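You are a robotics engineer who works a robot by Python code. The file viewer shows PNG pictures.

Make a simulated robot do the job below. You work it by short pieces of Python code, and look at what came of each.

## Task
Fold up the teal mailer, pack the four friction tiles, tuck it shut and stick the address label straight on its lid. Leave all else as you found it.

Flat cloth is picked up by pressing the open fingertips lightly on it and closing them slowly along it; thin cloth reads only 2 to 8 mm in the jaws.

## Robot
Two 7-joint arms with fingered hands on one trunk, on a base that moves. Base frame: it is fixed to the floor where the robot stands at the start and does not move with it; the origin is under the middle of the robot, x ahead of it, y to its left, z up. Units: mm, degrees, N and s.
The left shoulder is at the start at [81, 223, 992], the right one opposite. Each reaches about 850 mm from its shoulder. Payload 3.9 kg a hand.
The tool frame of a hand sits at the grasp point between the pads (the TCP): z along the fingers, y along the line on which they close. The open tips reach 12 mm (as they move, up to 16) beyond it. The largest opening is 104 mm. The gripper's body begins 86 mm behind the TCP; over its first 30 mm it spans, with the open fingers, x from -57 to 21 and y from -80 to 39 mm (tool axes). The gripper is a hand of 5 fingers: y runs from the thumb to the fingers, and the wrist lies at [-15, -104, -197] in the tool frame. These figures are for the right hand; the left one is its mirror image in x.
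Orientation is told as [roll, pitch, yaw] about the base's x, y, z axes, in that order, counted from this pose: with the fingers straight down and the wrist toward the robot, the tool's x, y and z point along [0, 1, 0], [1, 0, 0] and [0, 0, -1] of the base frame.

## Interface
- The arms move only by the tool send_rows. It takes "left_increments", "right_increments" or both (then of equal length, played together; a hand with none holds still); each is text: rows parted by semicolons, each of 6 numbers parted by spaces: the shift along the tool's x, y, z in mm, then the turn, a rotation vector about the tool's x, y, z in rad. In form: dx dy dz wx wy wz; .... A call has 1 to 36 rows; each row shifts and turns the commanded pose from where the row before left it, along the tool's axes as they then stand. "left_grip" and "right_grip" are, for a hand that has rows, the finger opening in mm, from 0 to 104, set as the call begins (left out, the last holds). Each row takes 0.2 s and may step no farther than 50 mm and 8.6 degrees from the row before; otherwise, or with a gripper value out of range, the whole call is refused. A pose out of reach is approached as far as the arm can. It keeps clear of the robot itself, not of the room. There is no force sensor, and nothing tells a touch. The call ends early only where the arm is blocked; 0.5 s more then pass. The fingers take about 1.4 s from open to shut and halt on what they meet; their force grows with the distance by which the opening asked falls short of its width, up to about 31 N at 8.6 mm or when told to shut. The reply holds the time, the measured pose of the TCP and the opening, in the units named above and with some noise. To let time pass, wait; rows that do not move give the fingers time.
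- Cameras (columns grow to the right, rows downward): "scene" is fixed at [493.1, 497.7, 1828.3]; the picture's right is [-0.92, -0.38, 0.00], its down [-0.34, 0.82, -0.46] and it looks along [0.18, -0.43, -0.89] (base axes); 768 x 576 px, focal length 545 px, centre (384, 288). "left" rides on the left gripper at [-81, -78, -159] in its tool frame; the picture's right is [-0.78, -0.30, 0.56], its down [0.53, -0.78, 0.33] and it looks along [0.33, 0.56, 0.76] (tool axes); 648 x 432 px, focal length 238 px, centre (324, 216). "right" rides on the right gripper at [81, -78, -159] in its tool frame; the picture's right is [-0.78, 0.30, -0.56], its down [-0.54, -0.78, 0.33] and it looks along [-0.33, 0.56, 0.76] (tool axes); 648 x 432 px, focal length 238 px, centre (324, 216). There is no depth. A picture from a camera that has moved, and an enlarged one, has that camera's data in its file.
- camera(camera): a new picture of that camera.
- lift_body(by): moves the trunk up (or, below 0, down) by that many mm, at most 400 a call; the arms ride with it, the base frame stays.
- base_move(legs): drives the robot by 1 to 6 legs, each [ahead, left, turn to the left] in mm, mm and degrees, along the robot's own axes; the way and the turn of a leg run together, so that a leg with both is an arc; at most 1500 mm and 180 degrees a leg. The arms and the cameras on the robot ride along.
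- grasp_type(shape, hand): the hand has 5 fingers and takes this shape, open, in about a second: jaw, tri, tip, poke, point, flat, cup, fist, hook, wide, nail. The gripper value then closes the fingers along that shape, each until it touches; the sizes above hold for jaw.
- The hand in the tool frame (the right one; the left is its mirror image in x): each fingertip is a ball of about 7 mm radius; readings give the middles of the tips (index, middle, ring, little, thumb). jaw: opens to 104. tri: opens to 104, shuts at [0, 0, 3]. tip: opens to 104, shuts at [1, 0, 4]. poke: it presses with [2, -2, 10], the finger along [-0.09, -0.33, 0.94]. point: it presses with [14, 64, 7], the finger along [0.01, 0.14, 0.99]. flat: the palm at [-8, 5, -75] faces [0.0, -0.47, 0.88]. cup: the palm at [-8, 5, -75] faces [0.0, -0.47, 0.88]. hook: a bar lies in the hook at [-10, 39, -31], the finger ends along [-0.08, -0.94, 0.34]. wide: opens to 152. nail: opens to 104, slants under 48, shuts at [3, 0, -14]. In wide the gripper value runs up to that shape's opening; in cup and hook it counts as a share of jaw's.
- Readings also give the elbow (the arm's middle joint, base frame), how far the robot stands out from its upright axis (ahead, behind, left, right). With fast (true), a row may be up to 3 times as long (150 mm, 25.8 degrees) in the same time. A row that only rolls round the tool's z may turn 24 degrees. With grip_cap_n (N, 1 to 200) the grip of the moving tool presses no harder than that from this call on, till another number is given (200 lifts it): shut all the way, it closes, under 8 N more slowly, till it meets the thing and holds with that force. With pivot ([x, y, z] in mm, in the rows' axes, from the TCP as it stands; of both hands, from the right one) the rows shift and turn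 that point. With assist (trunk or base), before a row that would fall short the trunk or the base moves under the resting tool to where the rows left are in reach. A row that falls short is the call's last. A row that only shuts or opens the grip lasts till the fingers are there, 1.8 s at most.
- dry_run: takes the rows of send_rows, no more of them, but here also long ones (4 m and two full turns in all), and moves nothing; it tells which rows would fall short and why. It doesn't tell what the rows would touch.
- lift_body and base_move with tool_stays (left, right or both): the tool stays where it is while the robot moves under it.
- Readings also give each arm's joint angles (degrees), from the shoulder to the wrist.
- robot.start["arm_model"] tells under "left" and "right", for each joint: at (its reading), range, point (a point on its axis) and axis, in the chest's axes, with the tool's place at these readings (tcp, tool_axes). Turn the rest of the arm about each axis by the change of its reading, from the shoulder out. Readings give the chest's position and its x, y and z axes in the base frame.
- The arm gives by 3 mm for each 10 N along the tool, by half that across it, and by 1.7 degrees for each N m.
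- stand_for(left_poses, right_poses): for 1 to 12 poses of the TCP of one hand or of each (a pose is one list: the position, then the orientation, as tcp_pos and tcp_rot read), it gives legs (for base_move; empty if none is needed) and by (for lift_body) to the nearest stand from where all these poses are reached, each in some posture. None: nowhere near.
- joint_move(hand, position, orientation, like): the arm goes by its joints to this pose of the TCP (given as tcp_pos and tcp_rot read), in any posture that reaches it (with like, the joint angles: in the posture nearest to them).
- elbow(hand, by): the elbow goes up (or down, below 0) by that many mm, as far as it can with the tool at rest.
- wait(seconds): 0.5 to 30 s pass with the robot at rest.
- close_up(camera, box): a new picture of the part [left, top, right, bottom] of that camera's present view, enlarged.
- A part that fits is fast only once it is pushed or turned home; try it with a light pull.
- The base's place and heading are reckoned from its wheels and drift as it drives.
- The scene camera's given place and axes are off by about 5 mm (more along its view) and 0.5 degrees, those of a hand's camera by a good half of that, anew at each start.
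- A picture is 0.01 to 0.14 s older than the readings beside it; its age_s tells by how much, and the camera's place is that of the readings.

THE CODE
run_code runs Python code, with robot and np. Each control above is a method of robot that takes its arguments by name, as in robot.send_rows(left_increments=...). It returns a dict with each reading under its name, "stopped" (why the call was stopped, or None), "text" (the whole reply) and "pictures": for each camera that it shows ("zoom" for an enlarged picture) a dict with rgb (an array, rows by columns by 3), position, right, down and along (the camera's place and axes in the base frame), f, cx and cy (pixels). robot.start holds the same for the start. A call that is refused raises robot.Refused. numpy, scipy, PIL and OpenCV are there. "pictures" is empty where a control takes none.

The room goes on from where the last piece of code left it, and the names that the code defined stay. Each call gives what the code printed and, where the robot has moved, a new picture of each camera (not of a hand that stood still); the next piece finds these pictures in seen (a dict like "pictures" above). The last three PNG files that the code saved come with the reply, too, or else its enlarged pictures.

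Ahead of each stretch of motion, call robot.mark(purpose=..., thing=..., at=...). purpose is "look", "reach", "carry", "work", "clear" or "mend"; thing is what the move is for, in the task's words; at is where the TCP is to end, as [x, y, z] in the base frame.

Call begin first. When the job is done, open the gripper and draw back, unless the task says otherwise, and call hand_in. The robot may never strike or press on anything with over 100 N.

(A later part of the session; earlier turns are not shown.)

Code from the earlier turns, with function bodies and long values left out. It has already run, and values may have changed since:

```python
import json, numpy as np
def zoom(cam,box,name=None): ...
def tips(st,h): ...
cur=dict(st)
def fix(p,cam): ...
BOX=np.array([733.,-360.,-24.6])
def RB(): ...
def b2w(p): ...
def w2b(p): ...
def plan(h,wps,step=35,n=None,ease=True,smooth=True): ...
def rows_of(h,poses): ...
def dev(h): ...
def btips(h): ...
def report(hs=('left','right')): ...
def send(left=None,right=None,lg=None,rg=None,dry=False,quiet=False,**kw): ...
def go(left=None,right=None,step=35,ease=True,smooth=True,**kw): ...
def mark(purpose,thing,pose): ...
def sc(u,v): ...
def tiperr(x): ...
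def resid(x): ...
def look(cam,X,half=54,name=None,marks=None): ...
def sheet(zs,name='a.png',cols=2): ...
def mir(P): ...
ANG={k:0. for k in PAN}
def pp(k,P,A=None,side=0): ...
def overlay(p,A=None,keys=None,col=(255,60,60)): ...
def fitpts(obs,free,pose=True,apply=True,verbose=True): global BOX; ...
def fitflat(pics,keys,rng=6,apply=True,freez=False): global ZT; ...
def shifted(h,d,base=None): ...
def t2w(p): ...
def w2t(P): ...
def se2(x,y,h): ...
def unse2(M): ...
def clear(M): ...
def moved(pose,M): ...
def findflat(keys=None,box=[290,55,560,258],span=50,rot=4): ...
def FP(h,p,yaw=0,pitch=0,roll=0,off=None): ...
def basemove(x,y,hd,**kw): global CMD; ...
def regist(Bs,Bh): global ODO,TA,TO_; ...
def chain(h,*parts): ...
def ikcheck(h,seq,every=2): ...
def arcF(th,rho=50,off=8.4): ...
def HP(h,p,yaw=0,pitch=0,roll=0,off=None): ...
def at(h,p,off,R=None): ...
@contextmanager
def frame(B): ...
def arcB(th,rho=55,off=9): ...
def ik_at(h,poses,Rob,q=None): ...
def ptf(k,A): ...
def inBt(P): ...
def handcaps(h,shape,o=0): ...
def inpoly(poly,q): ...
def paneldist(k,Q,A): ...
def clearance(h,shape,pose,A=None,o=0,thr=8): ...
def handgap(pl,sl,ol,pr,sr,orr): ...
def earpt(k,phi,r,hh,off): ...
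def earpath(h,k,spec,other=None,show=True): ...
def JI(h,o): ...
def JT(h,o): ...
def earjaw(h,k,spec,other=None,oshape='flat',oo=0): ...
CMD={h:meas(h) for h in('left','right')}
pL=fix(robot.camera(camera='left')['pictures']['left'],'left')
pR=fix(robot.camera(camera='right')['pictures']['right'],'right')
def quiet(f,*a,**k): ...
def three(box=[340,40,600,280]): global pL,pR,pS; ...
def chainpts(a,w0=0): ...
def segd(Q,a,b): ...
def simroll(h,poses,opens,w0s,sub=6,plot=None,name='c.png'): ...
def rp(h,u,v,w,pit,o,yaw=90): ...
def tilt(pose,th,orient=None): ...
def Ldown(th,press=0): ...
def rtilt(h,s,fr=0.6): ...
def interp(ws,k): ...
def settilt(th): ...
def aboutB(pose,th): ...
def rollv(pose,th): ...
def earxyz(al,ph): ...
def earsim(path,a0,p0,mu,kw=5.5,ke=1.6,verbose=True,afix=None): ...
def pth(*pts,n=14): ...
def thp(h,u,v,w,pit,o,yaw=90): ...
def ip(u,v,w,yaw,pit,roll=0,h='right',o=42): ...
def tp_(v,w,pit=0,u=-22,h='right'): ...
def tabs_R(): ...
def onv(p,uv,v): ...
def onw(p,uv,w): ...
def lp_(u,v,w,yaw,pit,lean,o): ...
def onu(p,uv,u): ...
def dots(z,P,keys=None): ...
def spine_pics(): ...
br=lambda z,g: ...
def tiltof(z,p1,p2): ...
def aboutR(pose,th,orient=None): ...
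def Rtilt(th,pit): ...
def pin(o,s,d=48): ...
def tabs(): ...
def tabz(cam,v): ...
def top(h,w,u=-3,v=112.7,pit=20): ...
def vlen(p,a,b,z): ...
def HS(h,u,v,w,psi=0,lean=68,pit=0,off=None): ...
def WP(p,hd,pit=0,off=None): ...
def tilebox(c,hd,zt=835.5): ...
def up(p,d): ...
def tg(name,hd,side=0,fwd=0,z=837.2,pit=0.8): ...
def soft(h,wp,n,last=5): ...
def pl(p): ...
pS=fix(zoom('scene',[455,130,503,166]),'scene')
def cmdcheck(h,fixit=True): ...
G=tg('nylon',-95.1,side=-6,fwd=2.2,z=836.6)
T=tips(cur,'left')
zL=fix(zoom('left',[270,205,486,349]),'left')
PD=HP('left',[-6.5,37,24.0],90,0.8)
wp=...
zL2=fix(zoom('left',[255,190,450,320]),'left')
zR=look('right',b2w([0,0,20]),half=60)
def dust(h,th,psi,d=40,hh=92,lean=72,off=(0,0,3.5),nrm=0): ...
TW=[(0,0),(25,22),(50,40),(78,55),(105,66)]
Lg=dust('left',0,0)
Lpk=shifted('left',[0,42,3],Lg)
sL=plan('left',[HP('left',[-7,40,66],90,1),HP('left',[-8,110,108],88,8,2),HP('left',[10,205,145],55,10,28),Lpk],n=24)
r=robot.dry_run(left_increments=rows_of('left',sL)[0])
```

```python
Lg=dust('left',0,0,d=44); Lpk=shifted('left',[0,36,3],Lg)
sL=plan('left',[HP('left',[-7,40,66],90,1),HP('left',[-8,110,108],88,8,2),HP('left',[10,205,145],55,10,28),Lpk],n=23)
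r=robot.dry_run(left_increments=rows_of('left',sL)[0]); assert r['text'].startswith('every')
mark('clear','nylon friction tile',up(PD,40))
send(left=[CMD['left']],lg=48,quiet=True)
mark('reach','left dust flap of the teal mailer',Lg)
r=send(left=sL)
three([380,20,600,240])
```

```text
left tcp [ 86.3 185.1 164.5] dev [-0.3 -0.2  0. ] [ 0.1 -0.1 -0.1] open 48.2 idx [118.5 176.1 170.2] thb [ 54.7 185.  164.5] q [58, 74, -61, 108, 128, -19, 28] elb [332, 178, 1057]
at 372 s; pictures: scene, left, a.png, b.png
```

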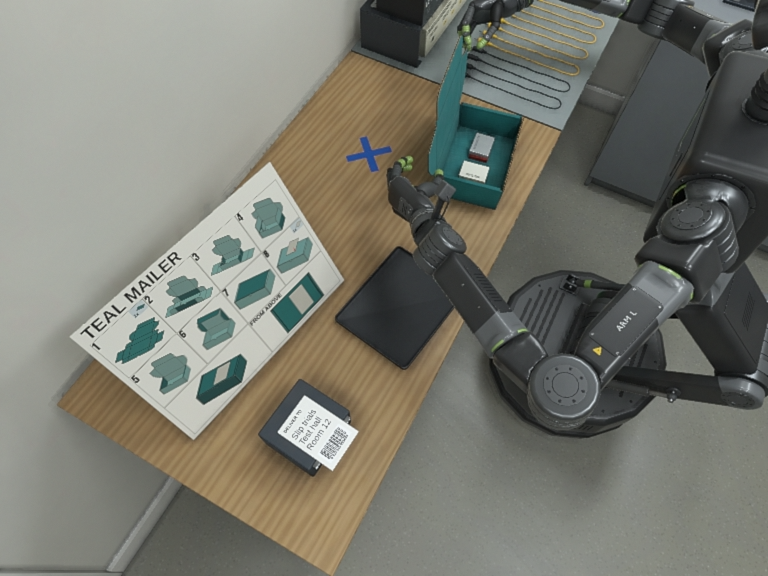

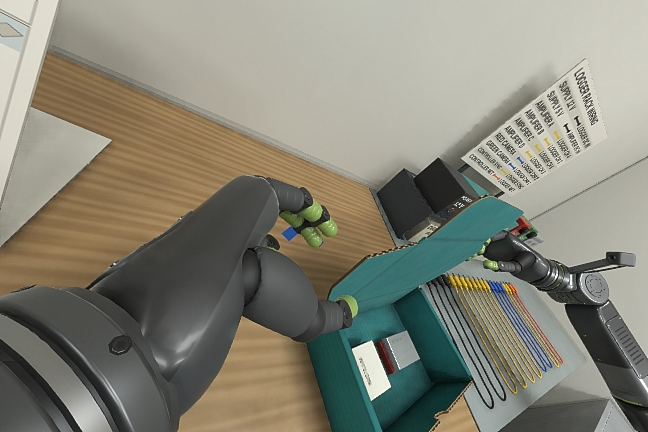

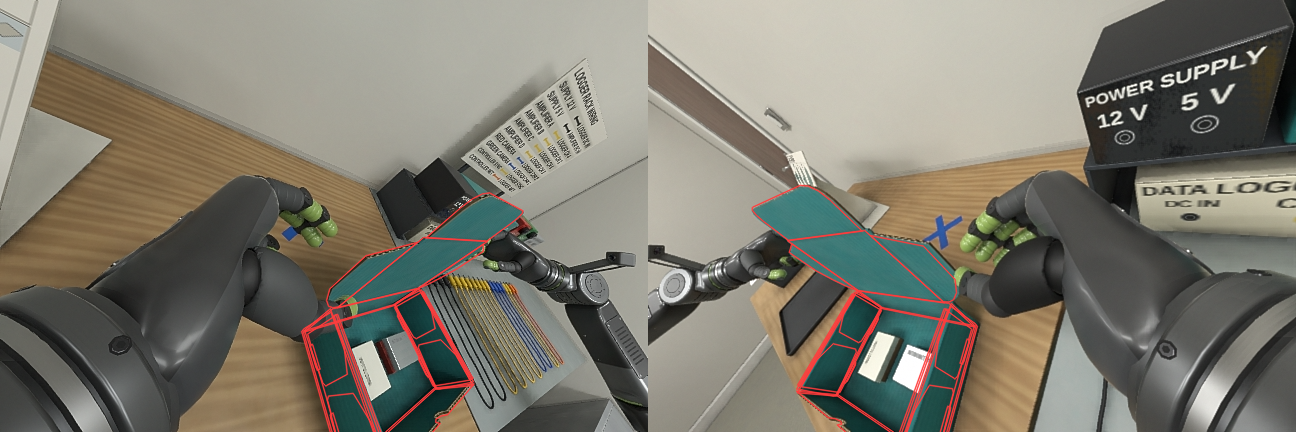

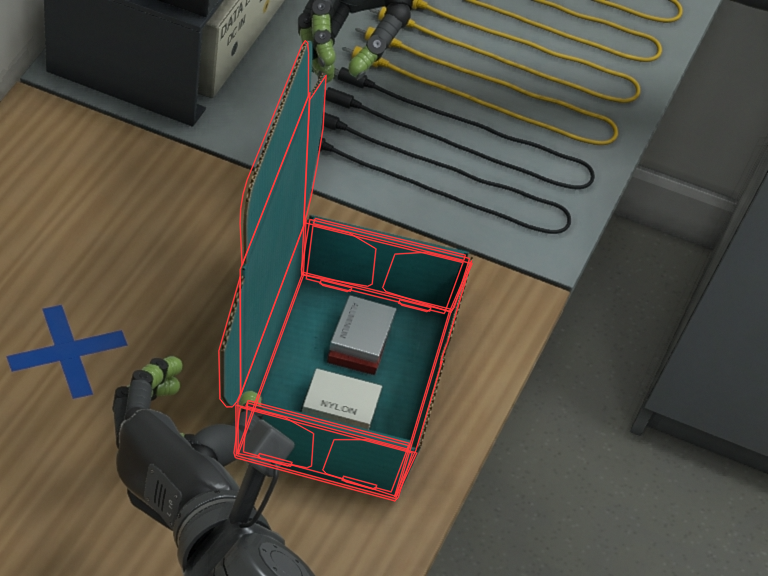

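```python
zL=fix(zoom('left',[300,180,540,340]),'left'); zR=fix(zoom('right',[90,175,330,335]),'right'); zL2=fix(zoom('left',[290,280,518,432]),'left'); zR2=fix(zoom('right',[130,280,358,432]),'right')
sheet([zL,zR,zL2,zR2]); sheet([overlay(z) for z in(zL,zR,zL2,zR2)],name='b.png')
```

```text
at 372 s; pictures: a.png, b.png
```

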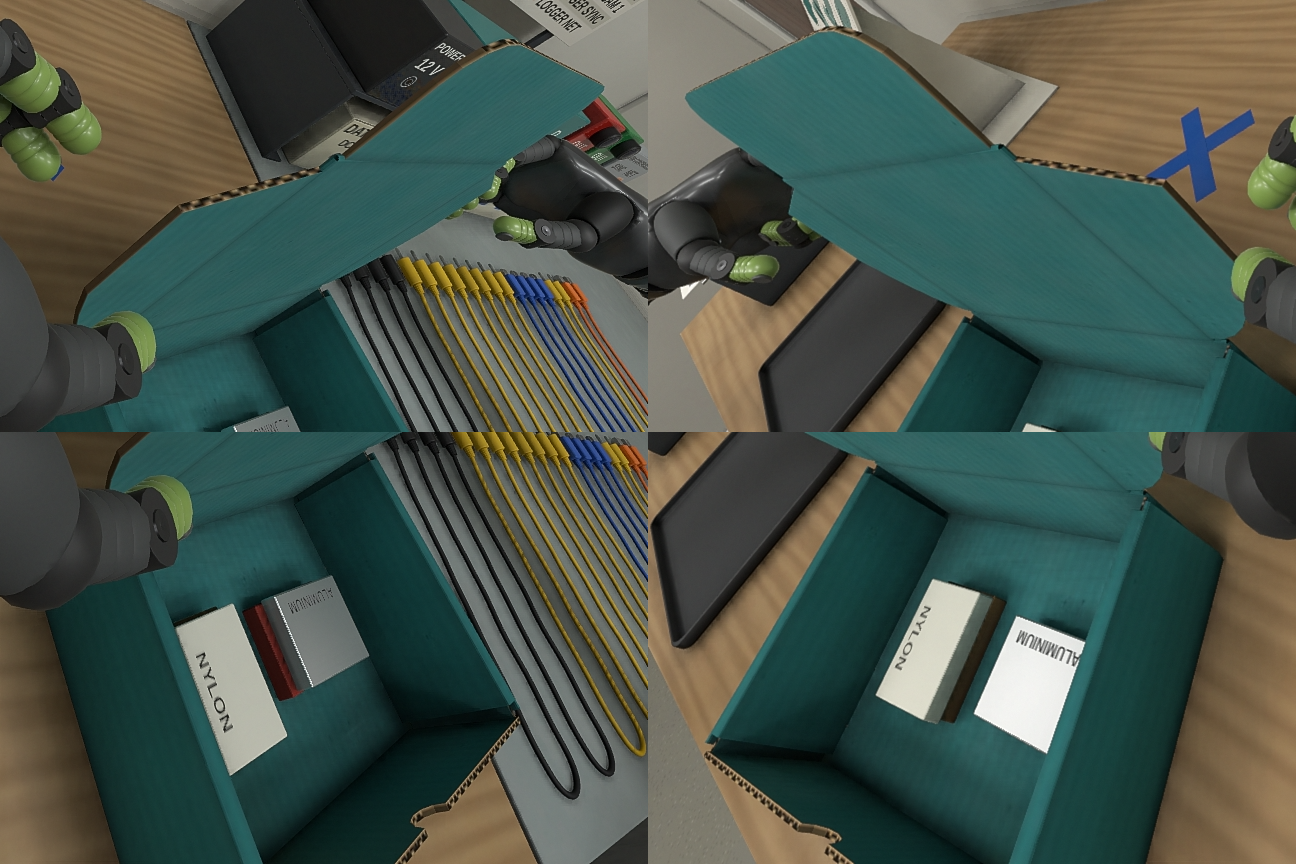

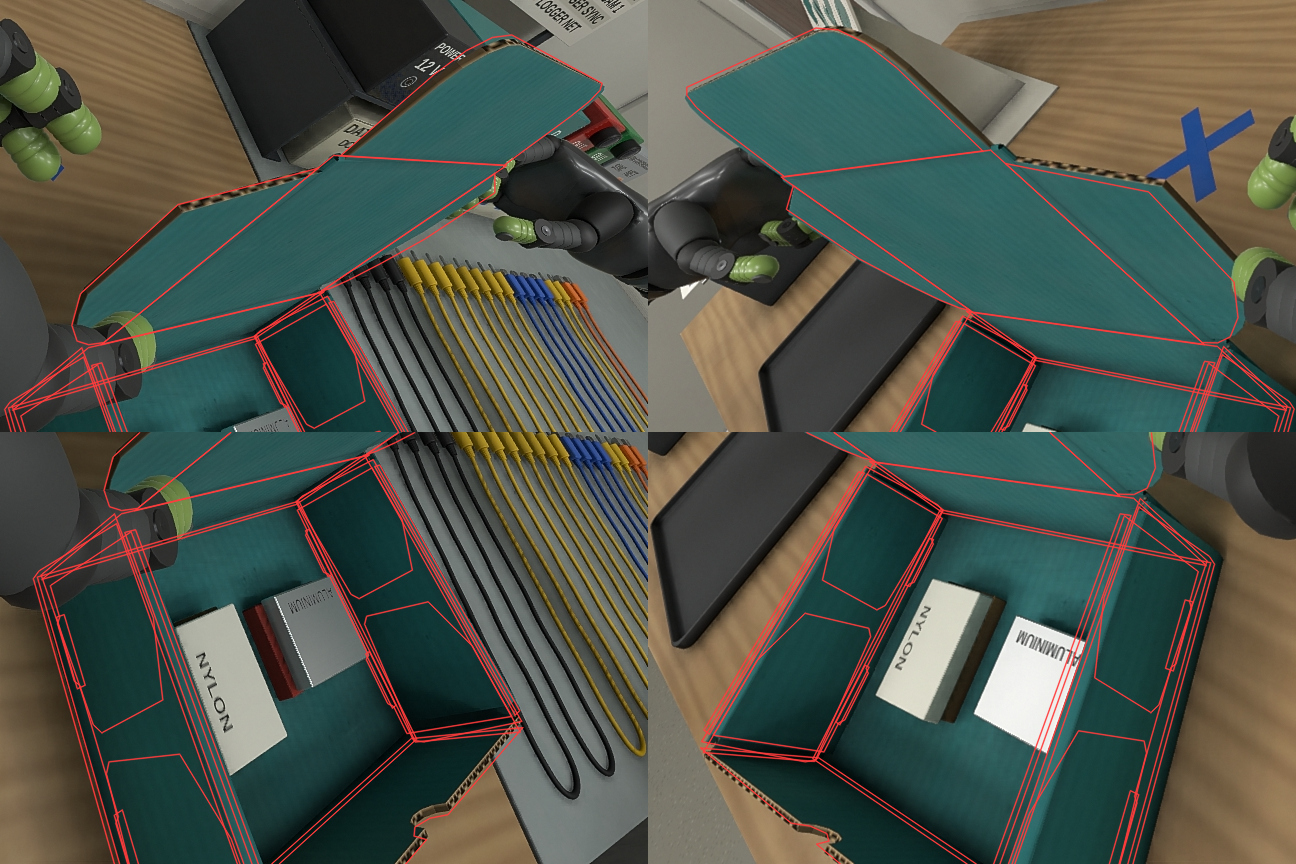

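```python
obs=[(zL,(183,208),'dL',(251.5,159.7),0),(zL,(82,294),'dL',(198,159.7),0),(zL,(320,170),'dL',(271,102),0),(zL,(348,153),'tuck',(281,97),0),
(zR,(1164-648,181),'dR',(251.5,-159.7),0),(zR,(1016-648,160),'dR',(271,-102),0),(zR,(791-648,212),'dL',(251.5,159.7),0),
(zL2,(517,718-432),'F',(-138.3,-110),0),(zR2,(707-648,754-432),'F',(-138.3,110),0),(zR2,(1223-648,557-432),'oR',(71.3,-113),-1),(zL2,(416,819-432),'F',(-127.5,0),0)]
fitpts(obs[:3]+obs[4:10],['B','F'],apply=True)
def twist(h): return interp([dust(h,*t,d=44) for t in TW],[4,3,3,3])
Lg=dust('left',0,0,d=44); Rg=dust('right',0,0,d=44)
aL=plan('left',[Lg],n=4); aR=plan('right',[shifted('right',[0,-30,1],Rg),Rg],n=5)
aL+=[Lg]
r=send(left=aL+twist('left'),right=aR+twist('right'),dry=True)
ikcheck('left',aL+twist('left'),2)
```

```text
{'B': np.float64(85.1), 'F': np.float64(86.2)} box [ 605.9 -383.6    4.3] shift [ 2.4 -4.1  0.9] res [0.6, -0.6, 1.7, -0.3, 0.6, -0.6, -1.2, -0.2, -0.5, -1.6, -2.1, -1.1, 2.7, -0.7, -1.1, -1.2, -0.5, 0.0]
every row is in reach
left fingertips at the last pose, as now bent (base frame): [[656.0, -261.0, 992.0], [651.0, -260.0, 977.0], [579.0, -273.0, 980.0], [570.0, -270.0, 971.0], [629.0, -319.0, 986.0]]
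right fingertips at the last pose, as now bent (base frame): [[664.0, -481.0, 990.0], [659.0, -483.0, 974.0], [652.0, -489.0, 959.0], [639.0, -498.0, 950.0], [647.0, -460.0, 986.0]]
0 [49, 70, -50, 109, 116, -21, 38] 0 0 [333, 172, 1035]
2 [50, 67, -50, 110, 103, -20, 51] 0 0 [343, 164, 1024]
4 [49, 66, -48, 111, 97, -21, 56] 0 0 [346, 160, 1016]
6 [37, 65, -37, 122, 48, -26, 102] 0 0 [328, 160, 994]
8 [22, 50, -19, 131, 29, -46, 109] 0 0 [311, 117, 913]
10 [17, 30, -15, 138, 9, -66, 107] 0 0 [300, 30, 839]
12 [15, 13, -20, 141, -13, -76, 103] 0 0 [288, -62, 802]
14 [15, 1, -27, 138, -35, -81, 104] 0 0 [277, -129, 795]
16 [16, -4, -34, 133, -49, -84, 108] 0 0 [280, -163, 798]
17 [17, -7, -36, 130, -56, -86, 111] 0 0 [283, -178, 802]
at 372 s; pictures: scene
```

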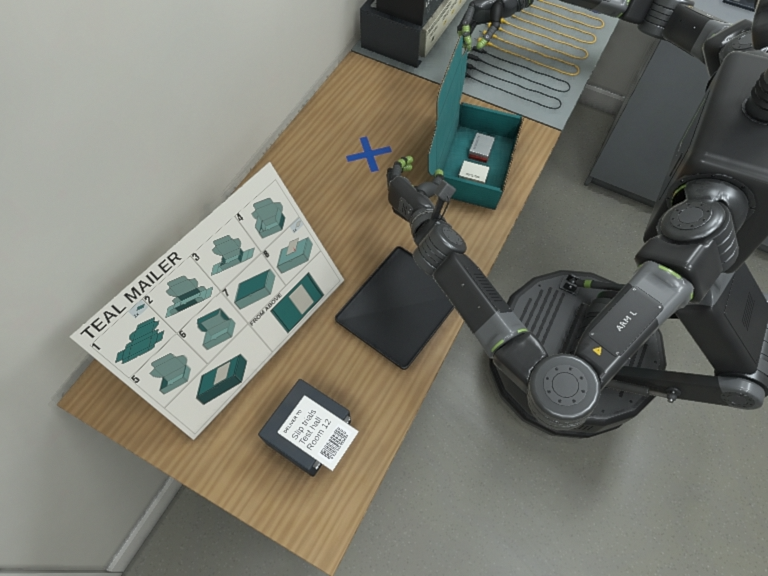

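```python
mark('reach','dust flaps of the teal mailer',Lg)
send(left=plan('left',[Lg],n=5),right=aR,lg=30,rg=30)
r=send(left=[Lg],right=[Rg],lg=0,rg=0,grip_cap_n=14)
print(btips('left')[[0,1,4]],btips('right')[[0,1,2,4]])
zL=fix(zoom('left',[270,190,450,310]),'left'); zR=fix(zoom('right',[200,190,380,310]),'right'); sheet([zL,zR,overlay(zL,keys=['dL','lid']),overlay(zR,keys=['dR','lid'])])
```

```text
left tcp [ 84.8 149.8 162.4] dev [-0.4  0.5  0.8] [ 0.1  0.3 -0.1] open 27.9 idx [106.4 141.6 168.3] thb [ 61.6 148.8 162.5] q [69, 71, -74, 112, 109, -12, 50] elb [353, 168, 1064]
right tcp [  85.5 -151.1  161.3] dev [ 0.2 -1.8 -0.3] [ 0.3 -0.  -0. ] open 30.8 idx [ 106.8 -143.7  165.5] thb [  62.6 -151.9  161.5] q [58, 44, -44, 81, 121, -51, 19] elb [339, -805, 980]
left tcp [ 85.1 150.1 162.4] dev [-0.1  0.8  0.8] [-0.   0.4 -0.1] open 0.0 idx [ 87.9 143.6 169.5] thb [ 74.9 148.  162.4] q [69, 71, -74, 112, 108, -12, 50] elb [353, 168, 1064]
right tcp [  85.6 -150.6  161.7] dev [ 0.4 -1.3  0.1] [ 0.1 -0.1  0.1] open 0.1 idx [  90.  -146.   166.9] thb [  75.8 -148.3  160.9] q [58, 44, -44, 81, 121, -51, 19] elb [341, -802, 982]
[[ 87.9 143.6 169.5]
 [ 87.4 149.8 152.4]
 [ 74.9 148.  162.4]] [[  90.  -146.   166.9]
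 [  88.7 -150.2  150.4]
 [  88.6 -157.9  134.9]
 [  75.8 -148.3  160.9]]
at 376 s; pictures: scene, right, left, a.png
```

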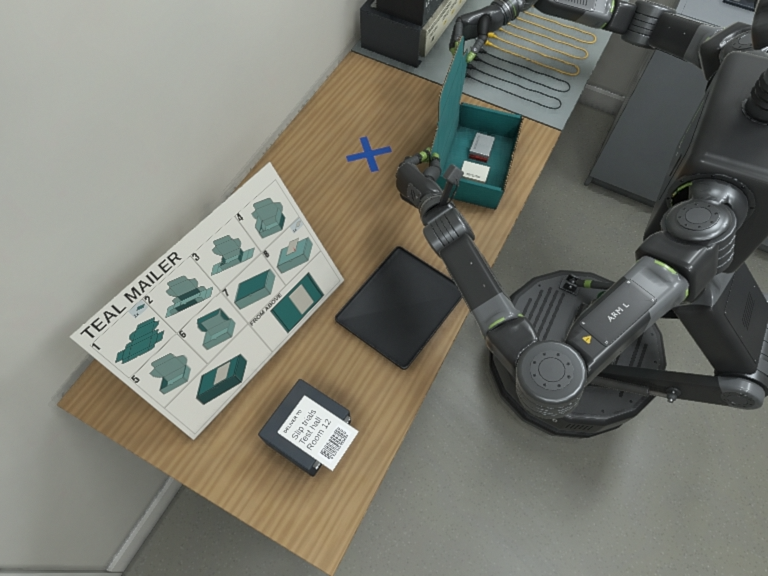

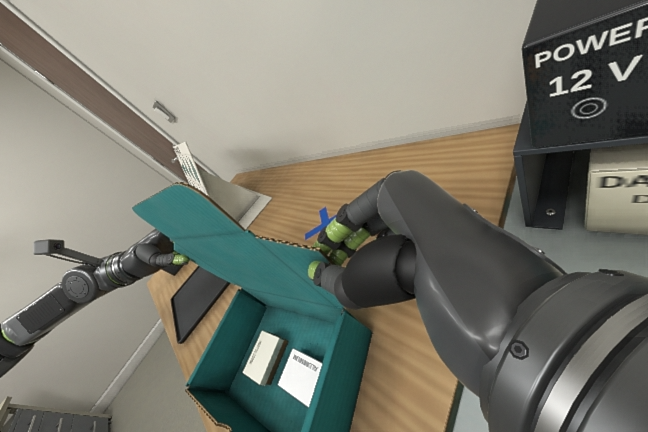

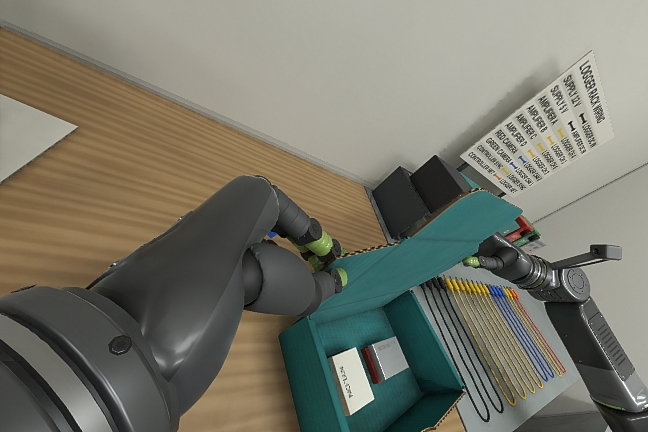

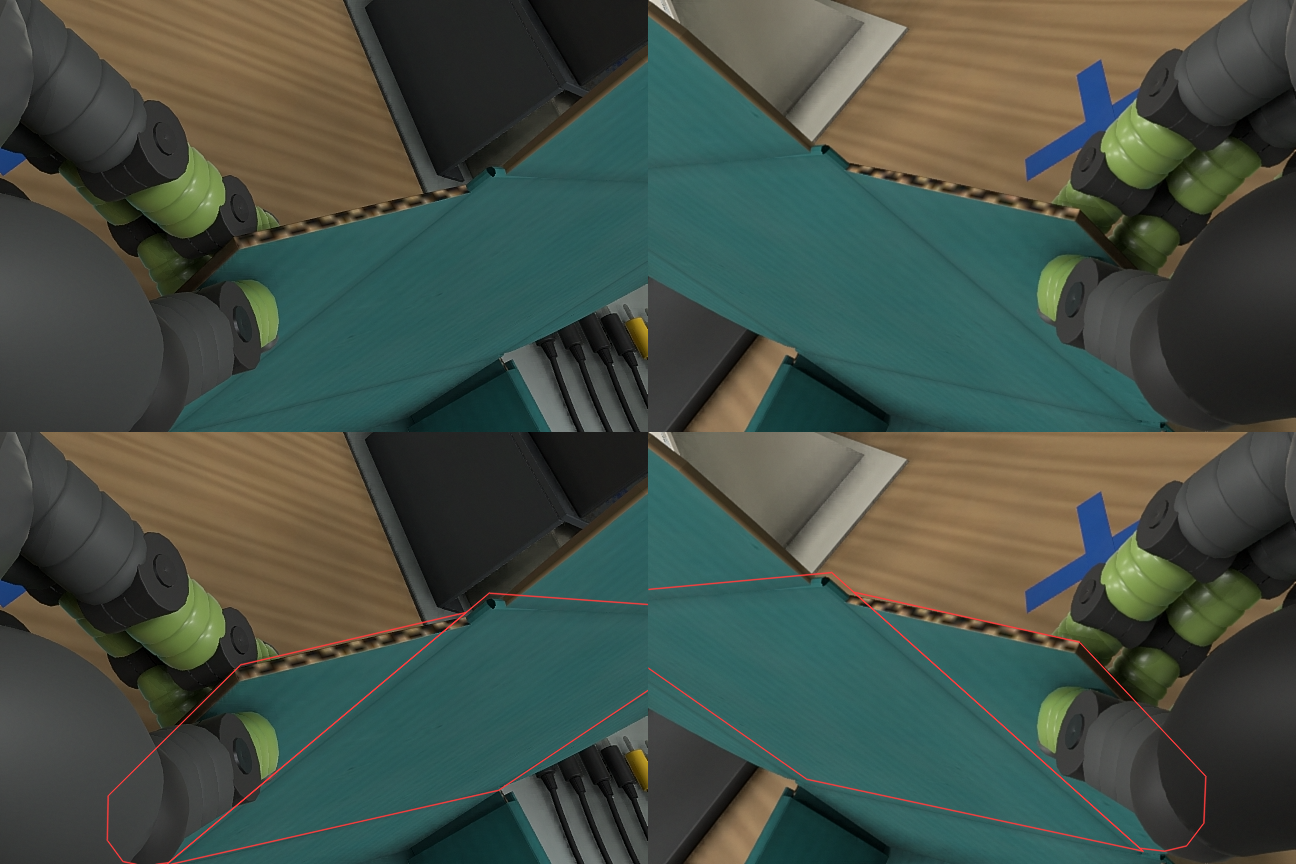

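```python
def twist(h): return interp([dust(h,*t,d=44) for t in TW],[5,4,3,3])
tL,tR=twist('left'),twist('right')
mark('work','dust flaps of the teal mailer',tL[-1])
r=send(left=tL,right=tR)
ANG['dL']=ANG['dR']=103
three([380,20,600,240])
```

```text
left tcp [ 39.5  98.  166.3] dev [-0.1  5.9  1.1] [-0.2 -0.3  1.5] open 0.0 idx [ 49.  100.4 172.6] thb [ 38.8  87.9 166.8] q [42, 17, -58, 131, -38, -115, 136] elb [416, -60, 865]
right tcp [ 39.3 -99.9 166.8] dev [-0.3 -7.8  1.6] [-0.5  0.2 -1.3] open 0.1 idx [  49.2 -104.8  171.8] thb [ 38.7 -88.6 167.7] q [38, 26, -47, 132, -18, -88, 132] elb [320, -713, 871]
at 381 s; pictures: scene, right, left, a.png, b.png
```

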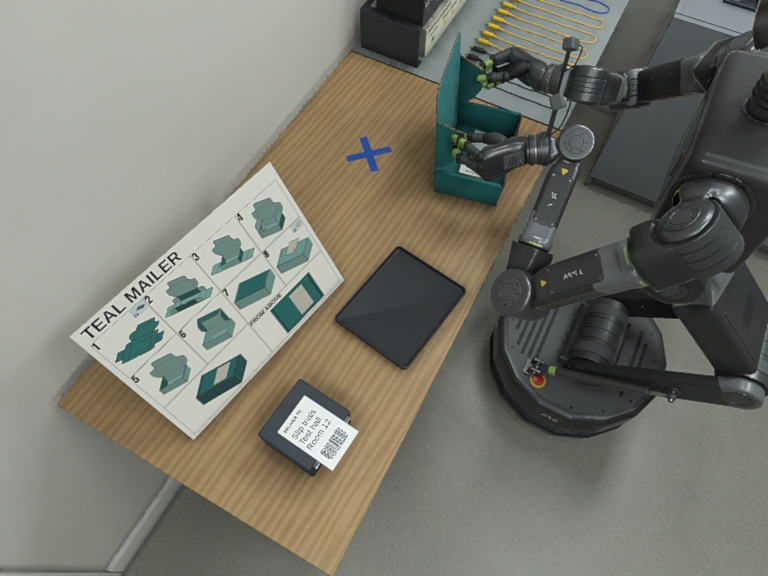

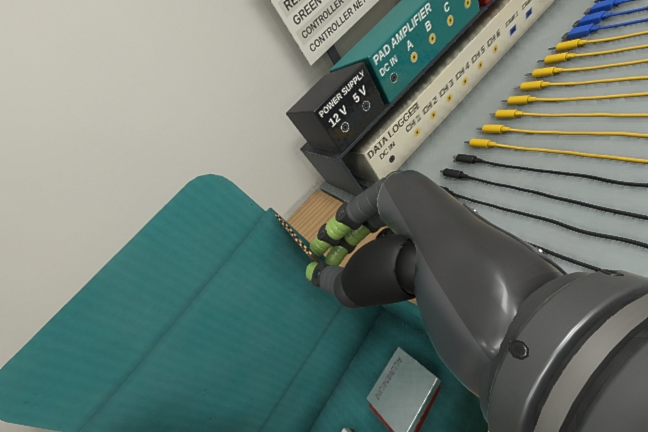

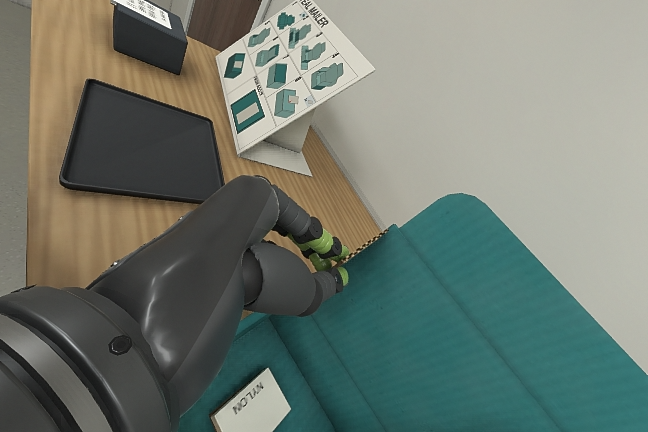

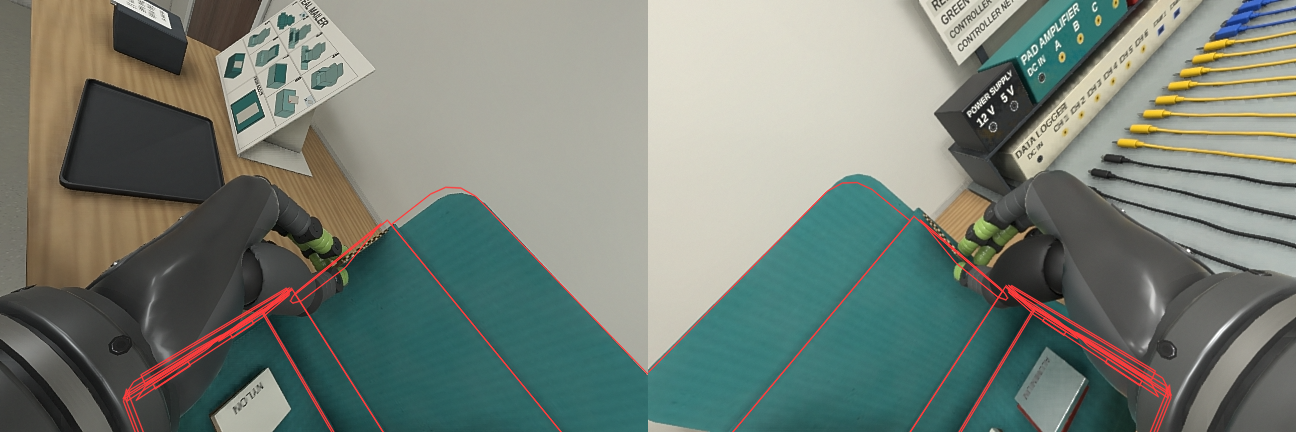

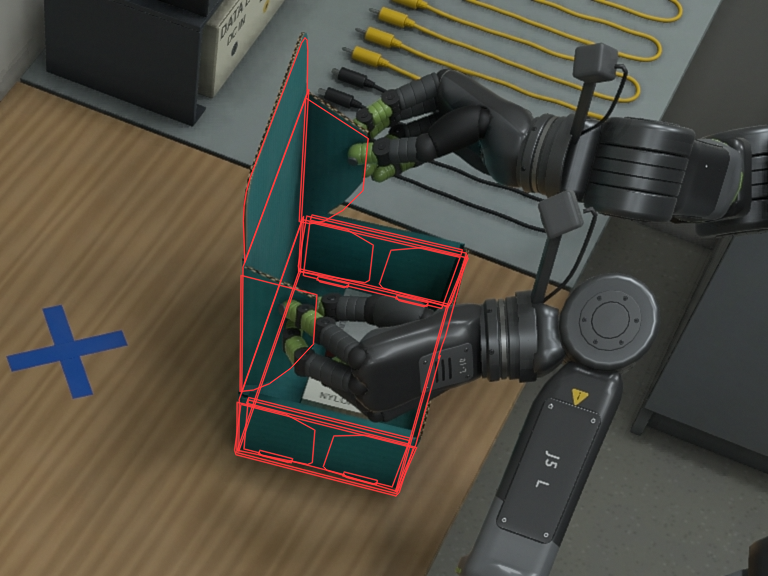

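```python
BOX[:2]+=(RB()@[0,-3,0])[:2]
def thb(h,th,psi,d,nrm,o): return dust(h,th,psi,d=d,nrm=nrm,off=JT(h,o))
def thb_at(h,u,v,psi,o,w=162): return HP(h,[u,-v if h=='right' else v,w],-psi,-5*np.cos(np.radians(psi)),72,off=JT(h,o))
def back(h): return interp([CMD[h],dust(h,78,54,d=47),thb_at(h,16,134,36,38),thb_at(h,28,168,14,38),thb_at(h,54,166,-4,38),thb(h,50,-13,44,25,38)],[3,3,4,3,3])
bL,bR=back('left'),back('right')
A=dict(ANG); A['dL']=A['dR']=50
for p in bR: print(w2b(p[0]).round(),w2b(p[0]+p[1]@JT('right',38)).round(),clearance('right','jaw',p,A,38,8))
r=send(left=bL,right=bR,dry=True); ikcheck('left',bL,2)
```

```text
[ 38. -96. 165.] [ 27. -71. 165.] ['dR:idx -4']
[  37. -104.  166.] [ 24. -81. 165.] ['dR:idx -8']
[  37. -114.  166.] [ 22. -91. 165.] ['dR:idx -5']
[  36. -126.  165.] [  19. -105.  164.] ['dR:idx 3']
[  36. -140.  163.] [  17. -121.  163.] []
[  37. -151.  162.] [  16. -134.  162.] []
[  40. -159.  162.] [  17. -144.  162.] []
[  43. -167.  162.] [  19. -155.  162.] []
[  48. -173.  162.] [  23. -163.  162.] []
[  54. -175.  162.] [  28. -168.  162.] []
[  63. -174.  162.] [  36. -169.  162.] []
[  73. -170.  162.] [  46. -168.  162.] []
[  81. -165.  162.] [  54. -166.  162.] []
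[  87. -159.  162.] [  59. -162.  162.] []
[  91. -152.  162.] [  64. -156.  162.] []
[  94. -144.  162.] [  67. -149.  162.] []
every row is in reach
left fingertips at the last pose, as now bent (base frame): [[692.0, -245.0, 992.0], [693.0, -238.0, 975.0], [700.0, -167.0, 980.0], [700.0, -159.0, 970.0], [679.0, -237.0, 985.0]]
right fingertips at the last pose, as now bent (base frame): [[717.0, -513.0, 988.0], [717.0, -519.0, 971.0], [713.0, -532.0, 958.0], [722.0, -545.0, 947.0], [700.0, -523.0, 984.0]]
0 [20, 1, -37, 133, -47, -89, 112] 0 0 [300, -139, 802]
2 [15, 2, -28, 139, -33, -81, 104] 0 0 [278, -123, 795]
4 [12, 13, -14, 142, -6, -73, 98] 0 0 [271, -58, 800]
6 [11, 25, -3, 140, 21, -64, 92] 0 0 [267, 9, 820]
8 [11, 36, 1, 132, 45, -54, 83] 0 0 [272, 66, 853]
10 [17, 45, -3, 121, 68, -47, 67] 0 0 [295, 101, 891]
12 [27, 45, -9, 108, 89, -51, 46] 0 0 [335, 95, 905]
14 [33, 41, -11, 100, 94, -57, 39] 0 0 [361, 75, 903]
15 [36, 38, -12, 97, 95, -61, 36] 0 0 [374, 62, 901]
at 381 s; pictures: scene
```

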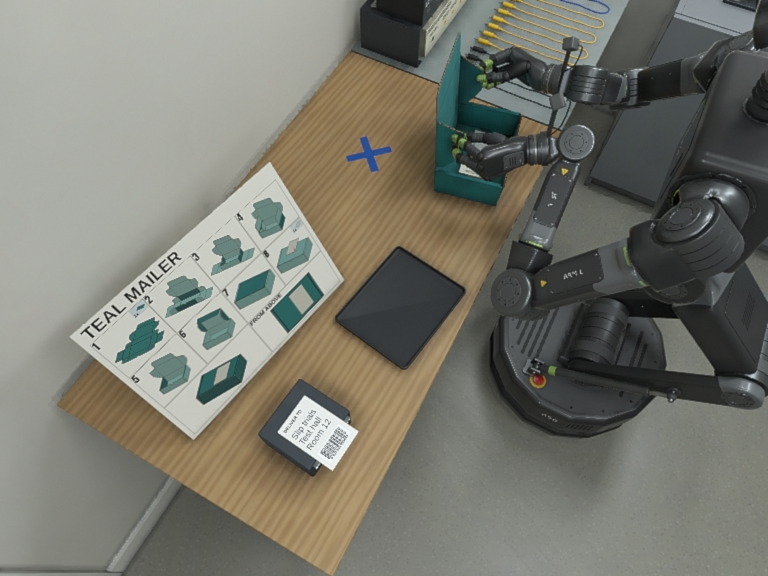

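```python
mark('reach','dust flaps of the teal mailer',bL[-1])
r=send(left=bL,right=bR,lg=38,rg=38)
ANG['dL']=ANG['dR']=50
three([380,20,600,240])
zL=fix(zoom('left',[290,180,530,340]),'left'); zR=fix(zoom('right',[110,175,350,335]),'right'); sheet([zL,zR,overlay(zL,keys=['dL','dR','lid','tuck']),overlay(zR,keys=['dR','dL','lid','tuck'])],name='c.png')
```

```text
left tcp [ 91.6 144.1 161.6] dev [-2.4  0.1 -0.6] [0.3 0.1 0.1] open 38.8 idx [115.3 129.9 167.9] thb [ 64.9 149.3 161.4] q [56, 61, -53, 98, 126, -34, 24] elb [378, 141, 1016]
right tcp [  93.8 -143.1  161.6] dev [-0.2  0.9 -0.6] [-0.   0.2 -0.1] open 36.5 idx [ 116.7 -129.5  165.6] thb [  67.9 -147.8  161.7] q [68, 37, -52, 62, 131, -68, 5] elb [386, -772, 1005]
at 385 s; pictures: scene, right, left, a.png, b.png, c.png
```

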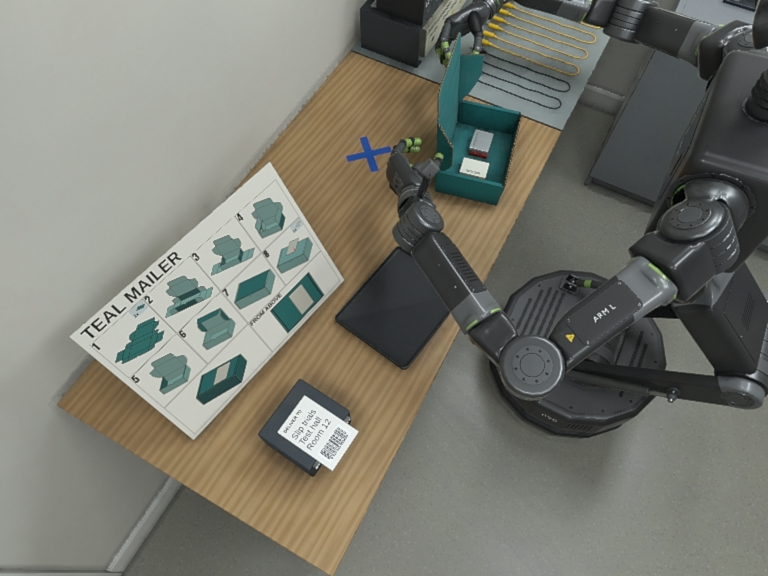

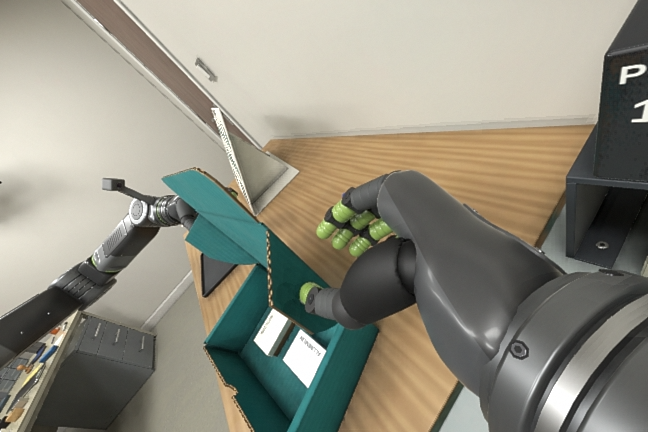

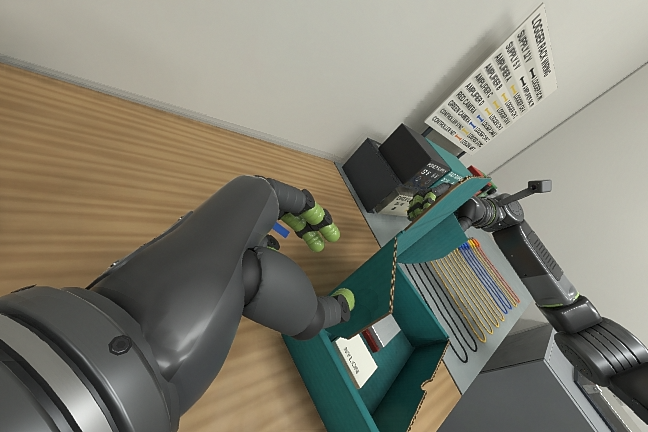

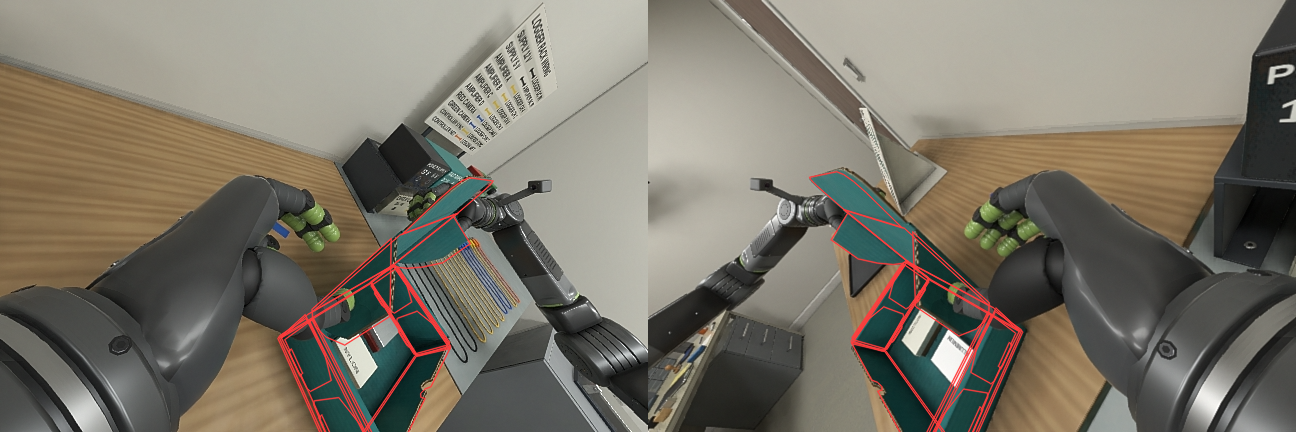

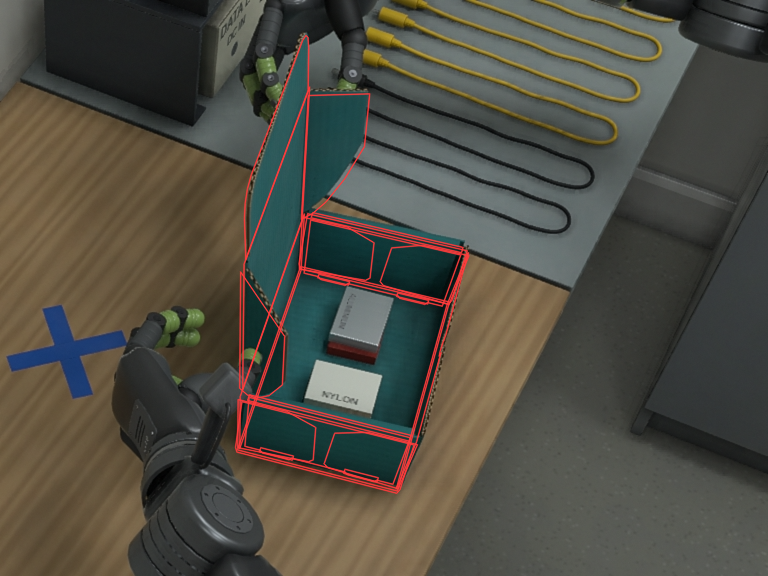

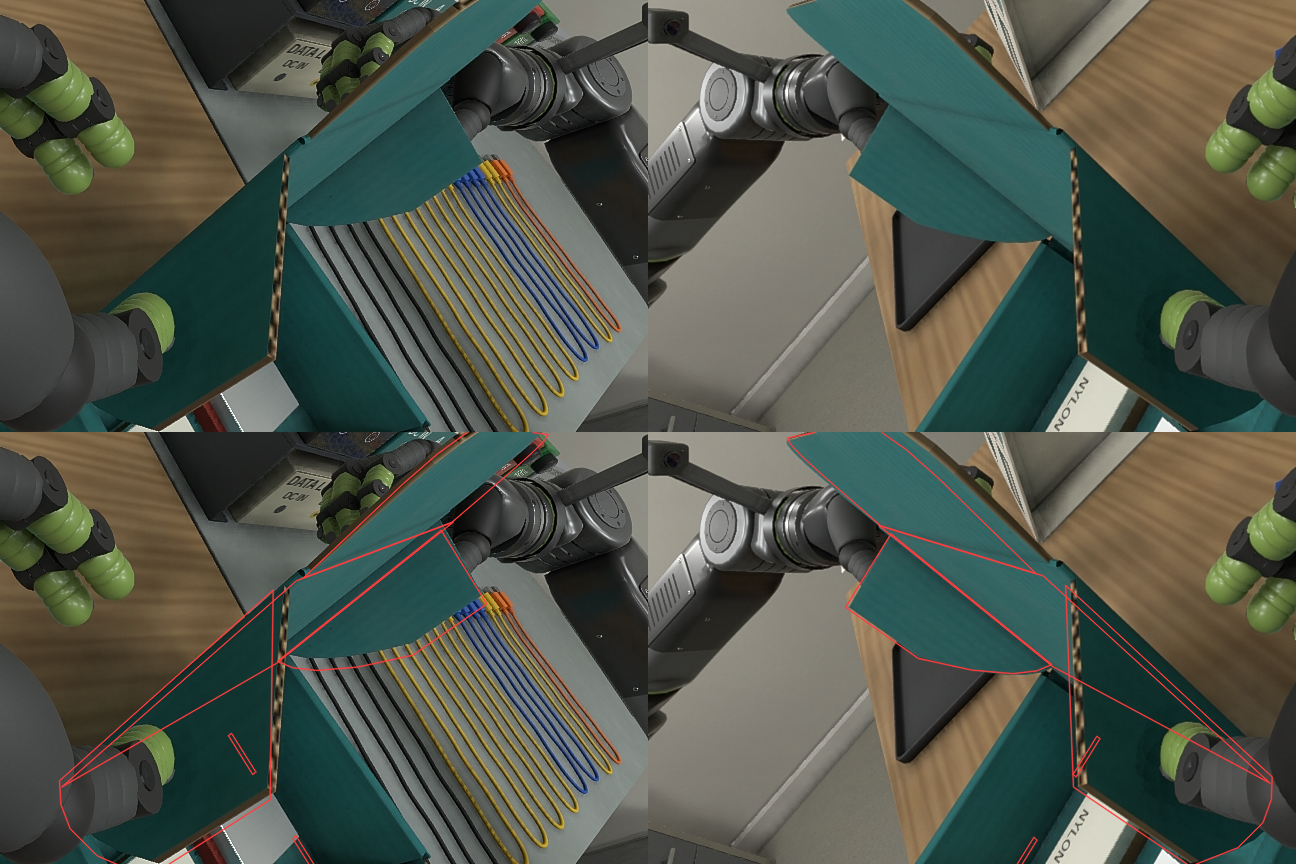

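```python
obs=[(zL,(273,358),'dL',(251.5,159.7),0),(zL,(287,152),'dL',(271,102),0),(zL,(302,139),'lid',(278.3,102),0),(zL,(481,164),'dR',(251.5,-159.7),0),
(zR,(434,352),'dR',(251.5,-159.7),0),(zR,(425,148),'dR',(271,-102),0),(zR,(410,131),'lid',(278.3,-102),0),(zR,(202,175),'dL',(251.5,159.7),0),
(pL,(447,344),'F',(-138.3,-110),0),(pR,(205,345),'F',(-138.3,110),0),(pS,(467,246),'F',(-138.3,-110),0),(pS,(370,90),'dR',(251.5,-159.7),0),(pS,(284,334),'dL',(251.5,159.7),0)]
fitpts(obs,['dL','dR','lid'],apply=True)
def push(h): return interp([CMD[h],thb(h,50,-14,43,9,38),thb(h,70,-15,43,9,38),thb(h,92,-15,43,9,38),thb(h,118,-14,43,9,38)],[2,2,2,2])
def fold(h,start,thm=158,o=19): 
    e=thb(h,thm,-8,43,8,o); return interp([start,e],[5])
pL_,pR_=push('left'),push('right')
for p,th in zip(pR_,[50,50,60,70,81,92,105,118]):
    A=dict(ANG); A['dL']=A['dR']=th; print(th,w2b(p[0]).round(),w2b(p[0]+p[1]@JI('right',38)).round(),clearance('right','jaw',p,A,38,4))
for thm,o in((150,24),(158,19),(162,17)):
    p=fold('right',pR_[-1],thm,o)[-1]; A['dL']=A['dR']=thm; print(thm,w2b(p[0]).round(),w2b(p[0]+p[1]@JI('right',o)).round(),clearance('right','jaw',p,A,o,5))
r=send(left=pL_+fold('left',pL_[-1]),right=pR_+fold('right',pR_[-1]),dry=True)
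```

```text
{'dL': np.float64(47.0), 'dR': np.float64(52.1), 'lid': np.float64(0.7)} box [ 609.8 -392.     5.2] shift [ 3.7 -5.4  0.8] res [0.1, 0.3, -1.3, 1.5, -0.7, 1.1, 1.4, 1.2, 0.0, 0.3, 0.4, 0.1, 0.0, 0.8, 0.2, -1.4, 5.0, -1.9, -0.8, -1.5, -1.1, 0.4, -2.7, -0.1, 0.6, -0.8]
50 [  86. -135.  162.] [ 110. -122.  166.] []
50 [  83. -131.  163.] [ 106. -117.  167.] ['dR:thb -0']
60 [  78. -125.  163.] [ 101. -111.  167.] ['dR:thb -0']
70 [  73. -119.  164.] [  96. -105.  167.] ['lid:idx 3', 'dR:thb -0']
81 [  69. -111.  164.] [ 92. -97. 168.] ['lid:idx -2', 'dR:thb -0']
92 [  67. -103.  164.] [ 90. -89. 168.] ['lid:idx -4', 'dR:thb -0']
105 [ 67. -94. 164.] [ 90. -80. 168.] ['lid:idx -3', 'dR:thb -0']
118 [ 68. -84. 164.] [ 91. -70. 168.] ['lid:idx -2', 'dR:thb -0']
150 [ 76. -67. 163.] [ 93. -57. 167.] ['lid:idx -0', 'dR:thb -1']
158 [ 78. -64. 163.] [ 93. -55. 167.] ['lid:idx -0', 'dR:thb -1']
162 [ 80. -63. 163.] [ 94. -54. 167.] ['lid:idx 1', 'dR:thb -1']
every row is in reach
left fingertips at the last pose, as now bent (base frame): [[706.0, -331.0, 991.0], [707.0, -326.0, 975.0], [682.0, -260.0, 978.0], [682.0, -250.0, 968.0], [654.0, -321.0, 984.0]]
right fingertips at the last pose, as now bent (base frame): [[717.0, -435.0, 987.0], [718.0, -440.0, 971.0], [721.0, -449.0, 956.0], [728.0, -464.0, 947.0], [667.0, -454.0, 983.0]]
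at 385 s; pictures: scene
```

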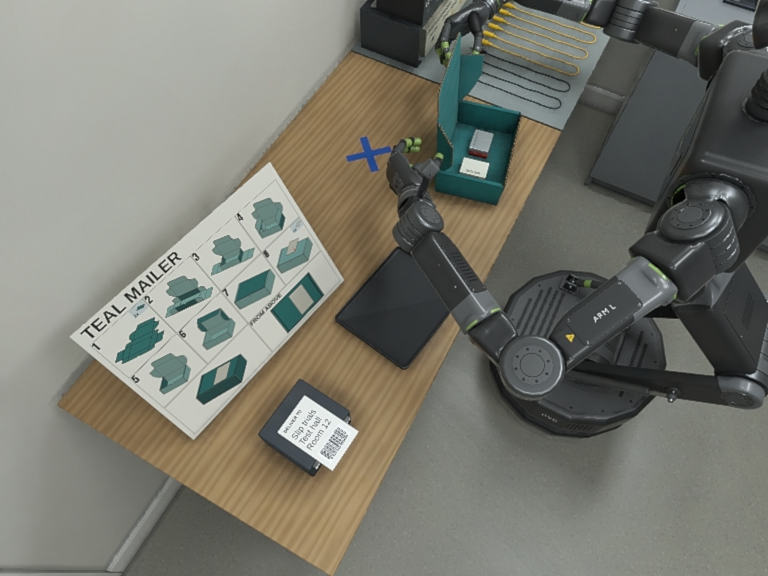

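```python
def push(h): return interp([CMD[h],thb(h,50,-14,43,9,43),thb(h,70,-15,42,9,43),thb(h,92,-15,42,9,43),thb(h,118,-14,42,9,43)],[2,2,2,2])
pL_,pR_=push('left'),push('right'); fL,fR=fold('left',pL_[-1],157,19),fold('right',pR_[-1],157,19)
mark('work','dust flaps of the teal mailer',fL[-1])
r=send(left=pL_,right=pR_,lg=43,rg=43)
ANG['dL']=ANG['dR']=118
zL=fix(zoom('left',[270,170,510,330]),'left'); zR=fix(zoom('right',[138,170,378,330]),'right'); sheet([zL,zR,overlay(zL,keys=['dL','dR','lid','tuck']),overlay(zR,keys=['dR','dL','lid','tuck'])],name='c.png')
```

```text
left tcp [ 70.3  82.3 164. ] dev [-1.1 -1.2  0.2] [-0.2  0.2 -0.4] open 43.7 idx [ 94.5  66.9 170.7] thb [ 40.7  88.6 163.8] q [63, 56, -63, 104, 114, -25, 38] elb [405, 125, 1022]
right tcp [ 71.5 -84.5 166.2] dev [ 0.1 -1.   2.4] [-0.   0.2  0.2] open 42.7 idx [ 97.2 -69.9 170.3] thb [ 42.  -92.1 165.1] q [67, 37, -54, 72, 130, -60, 10] elb [381, -773, 1002]
at 387 s; pictures: scene, right, left, c.png
```

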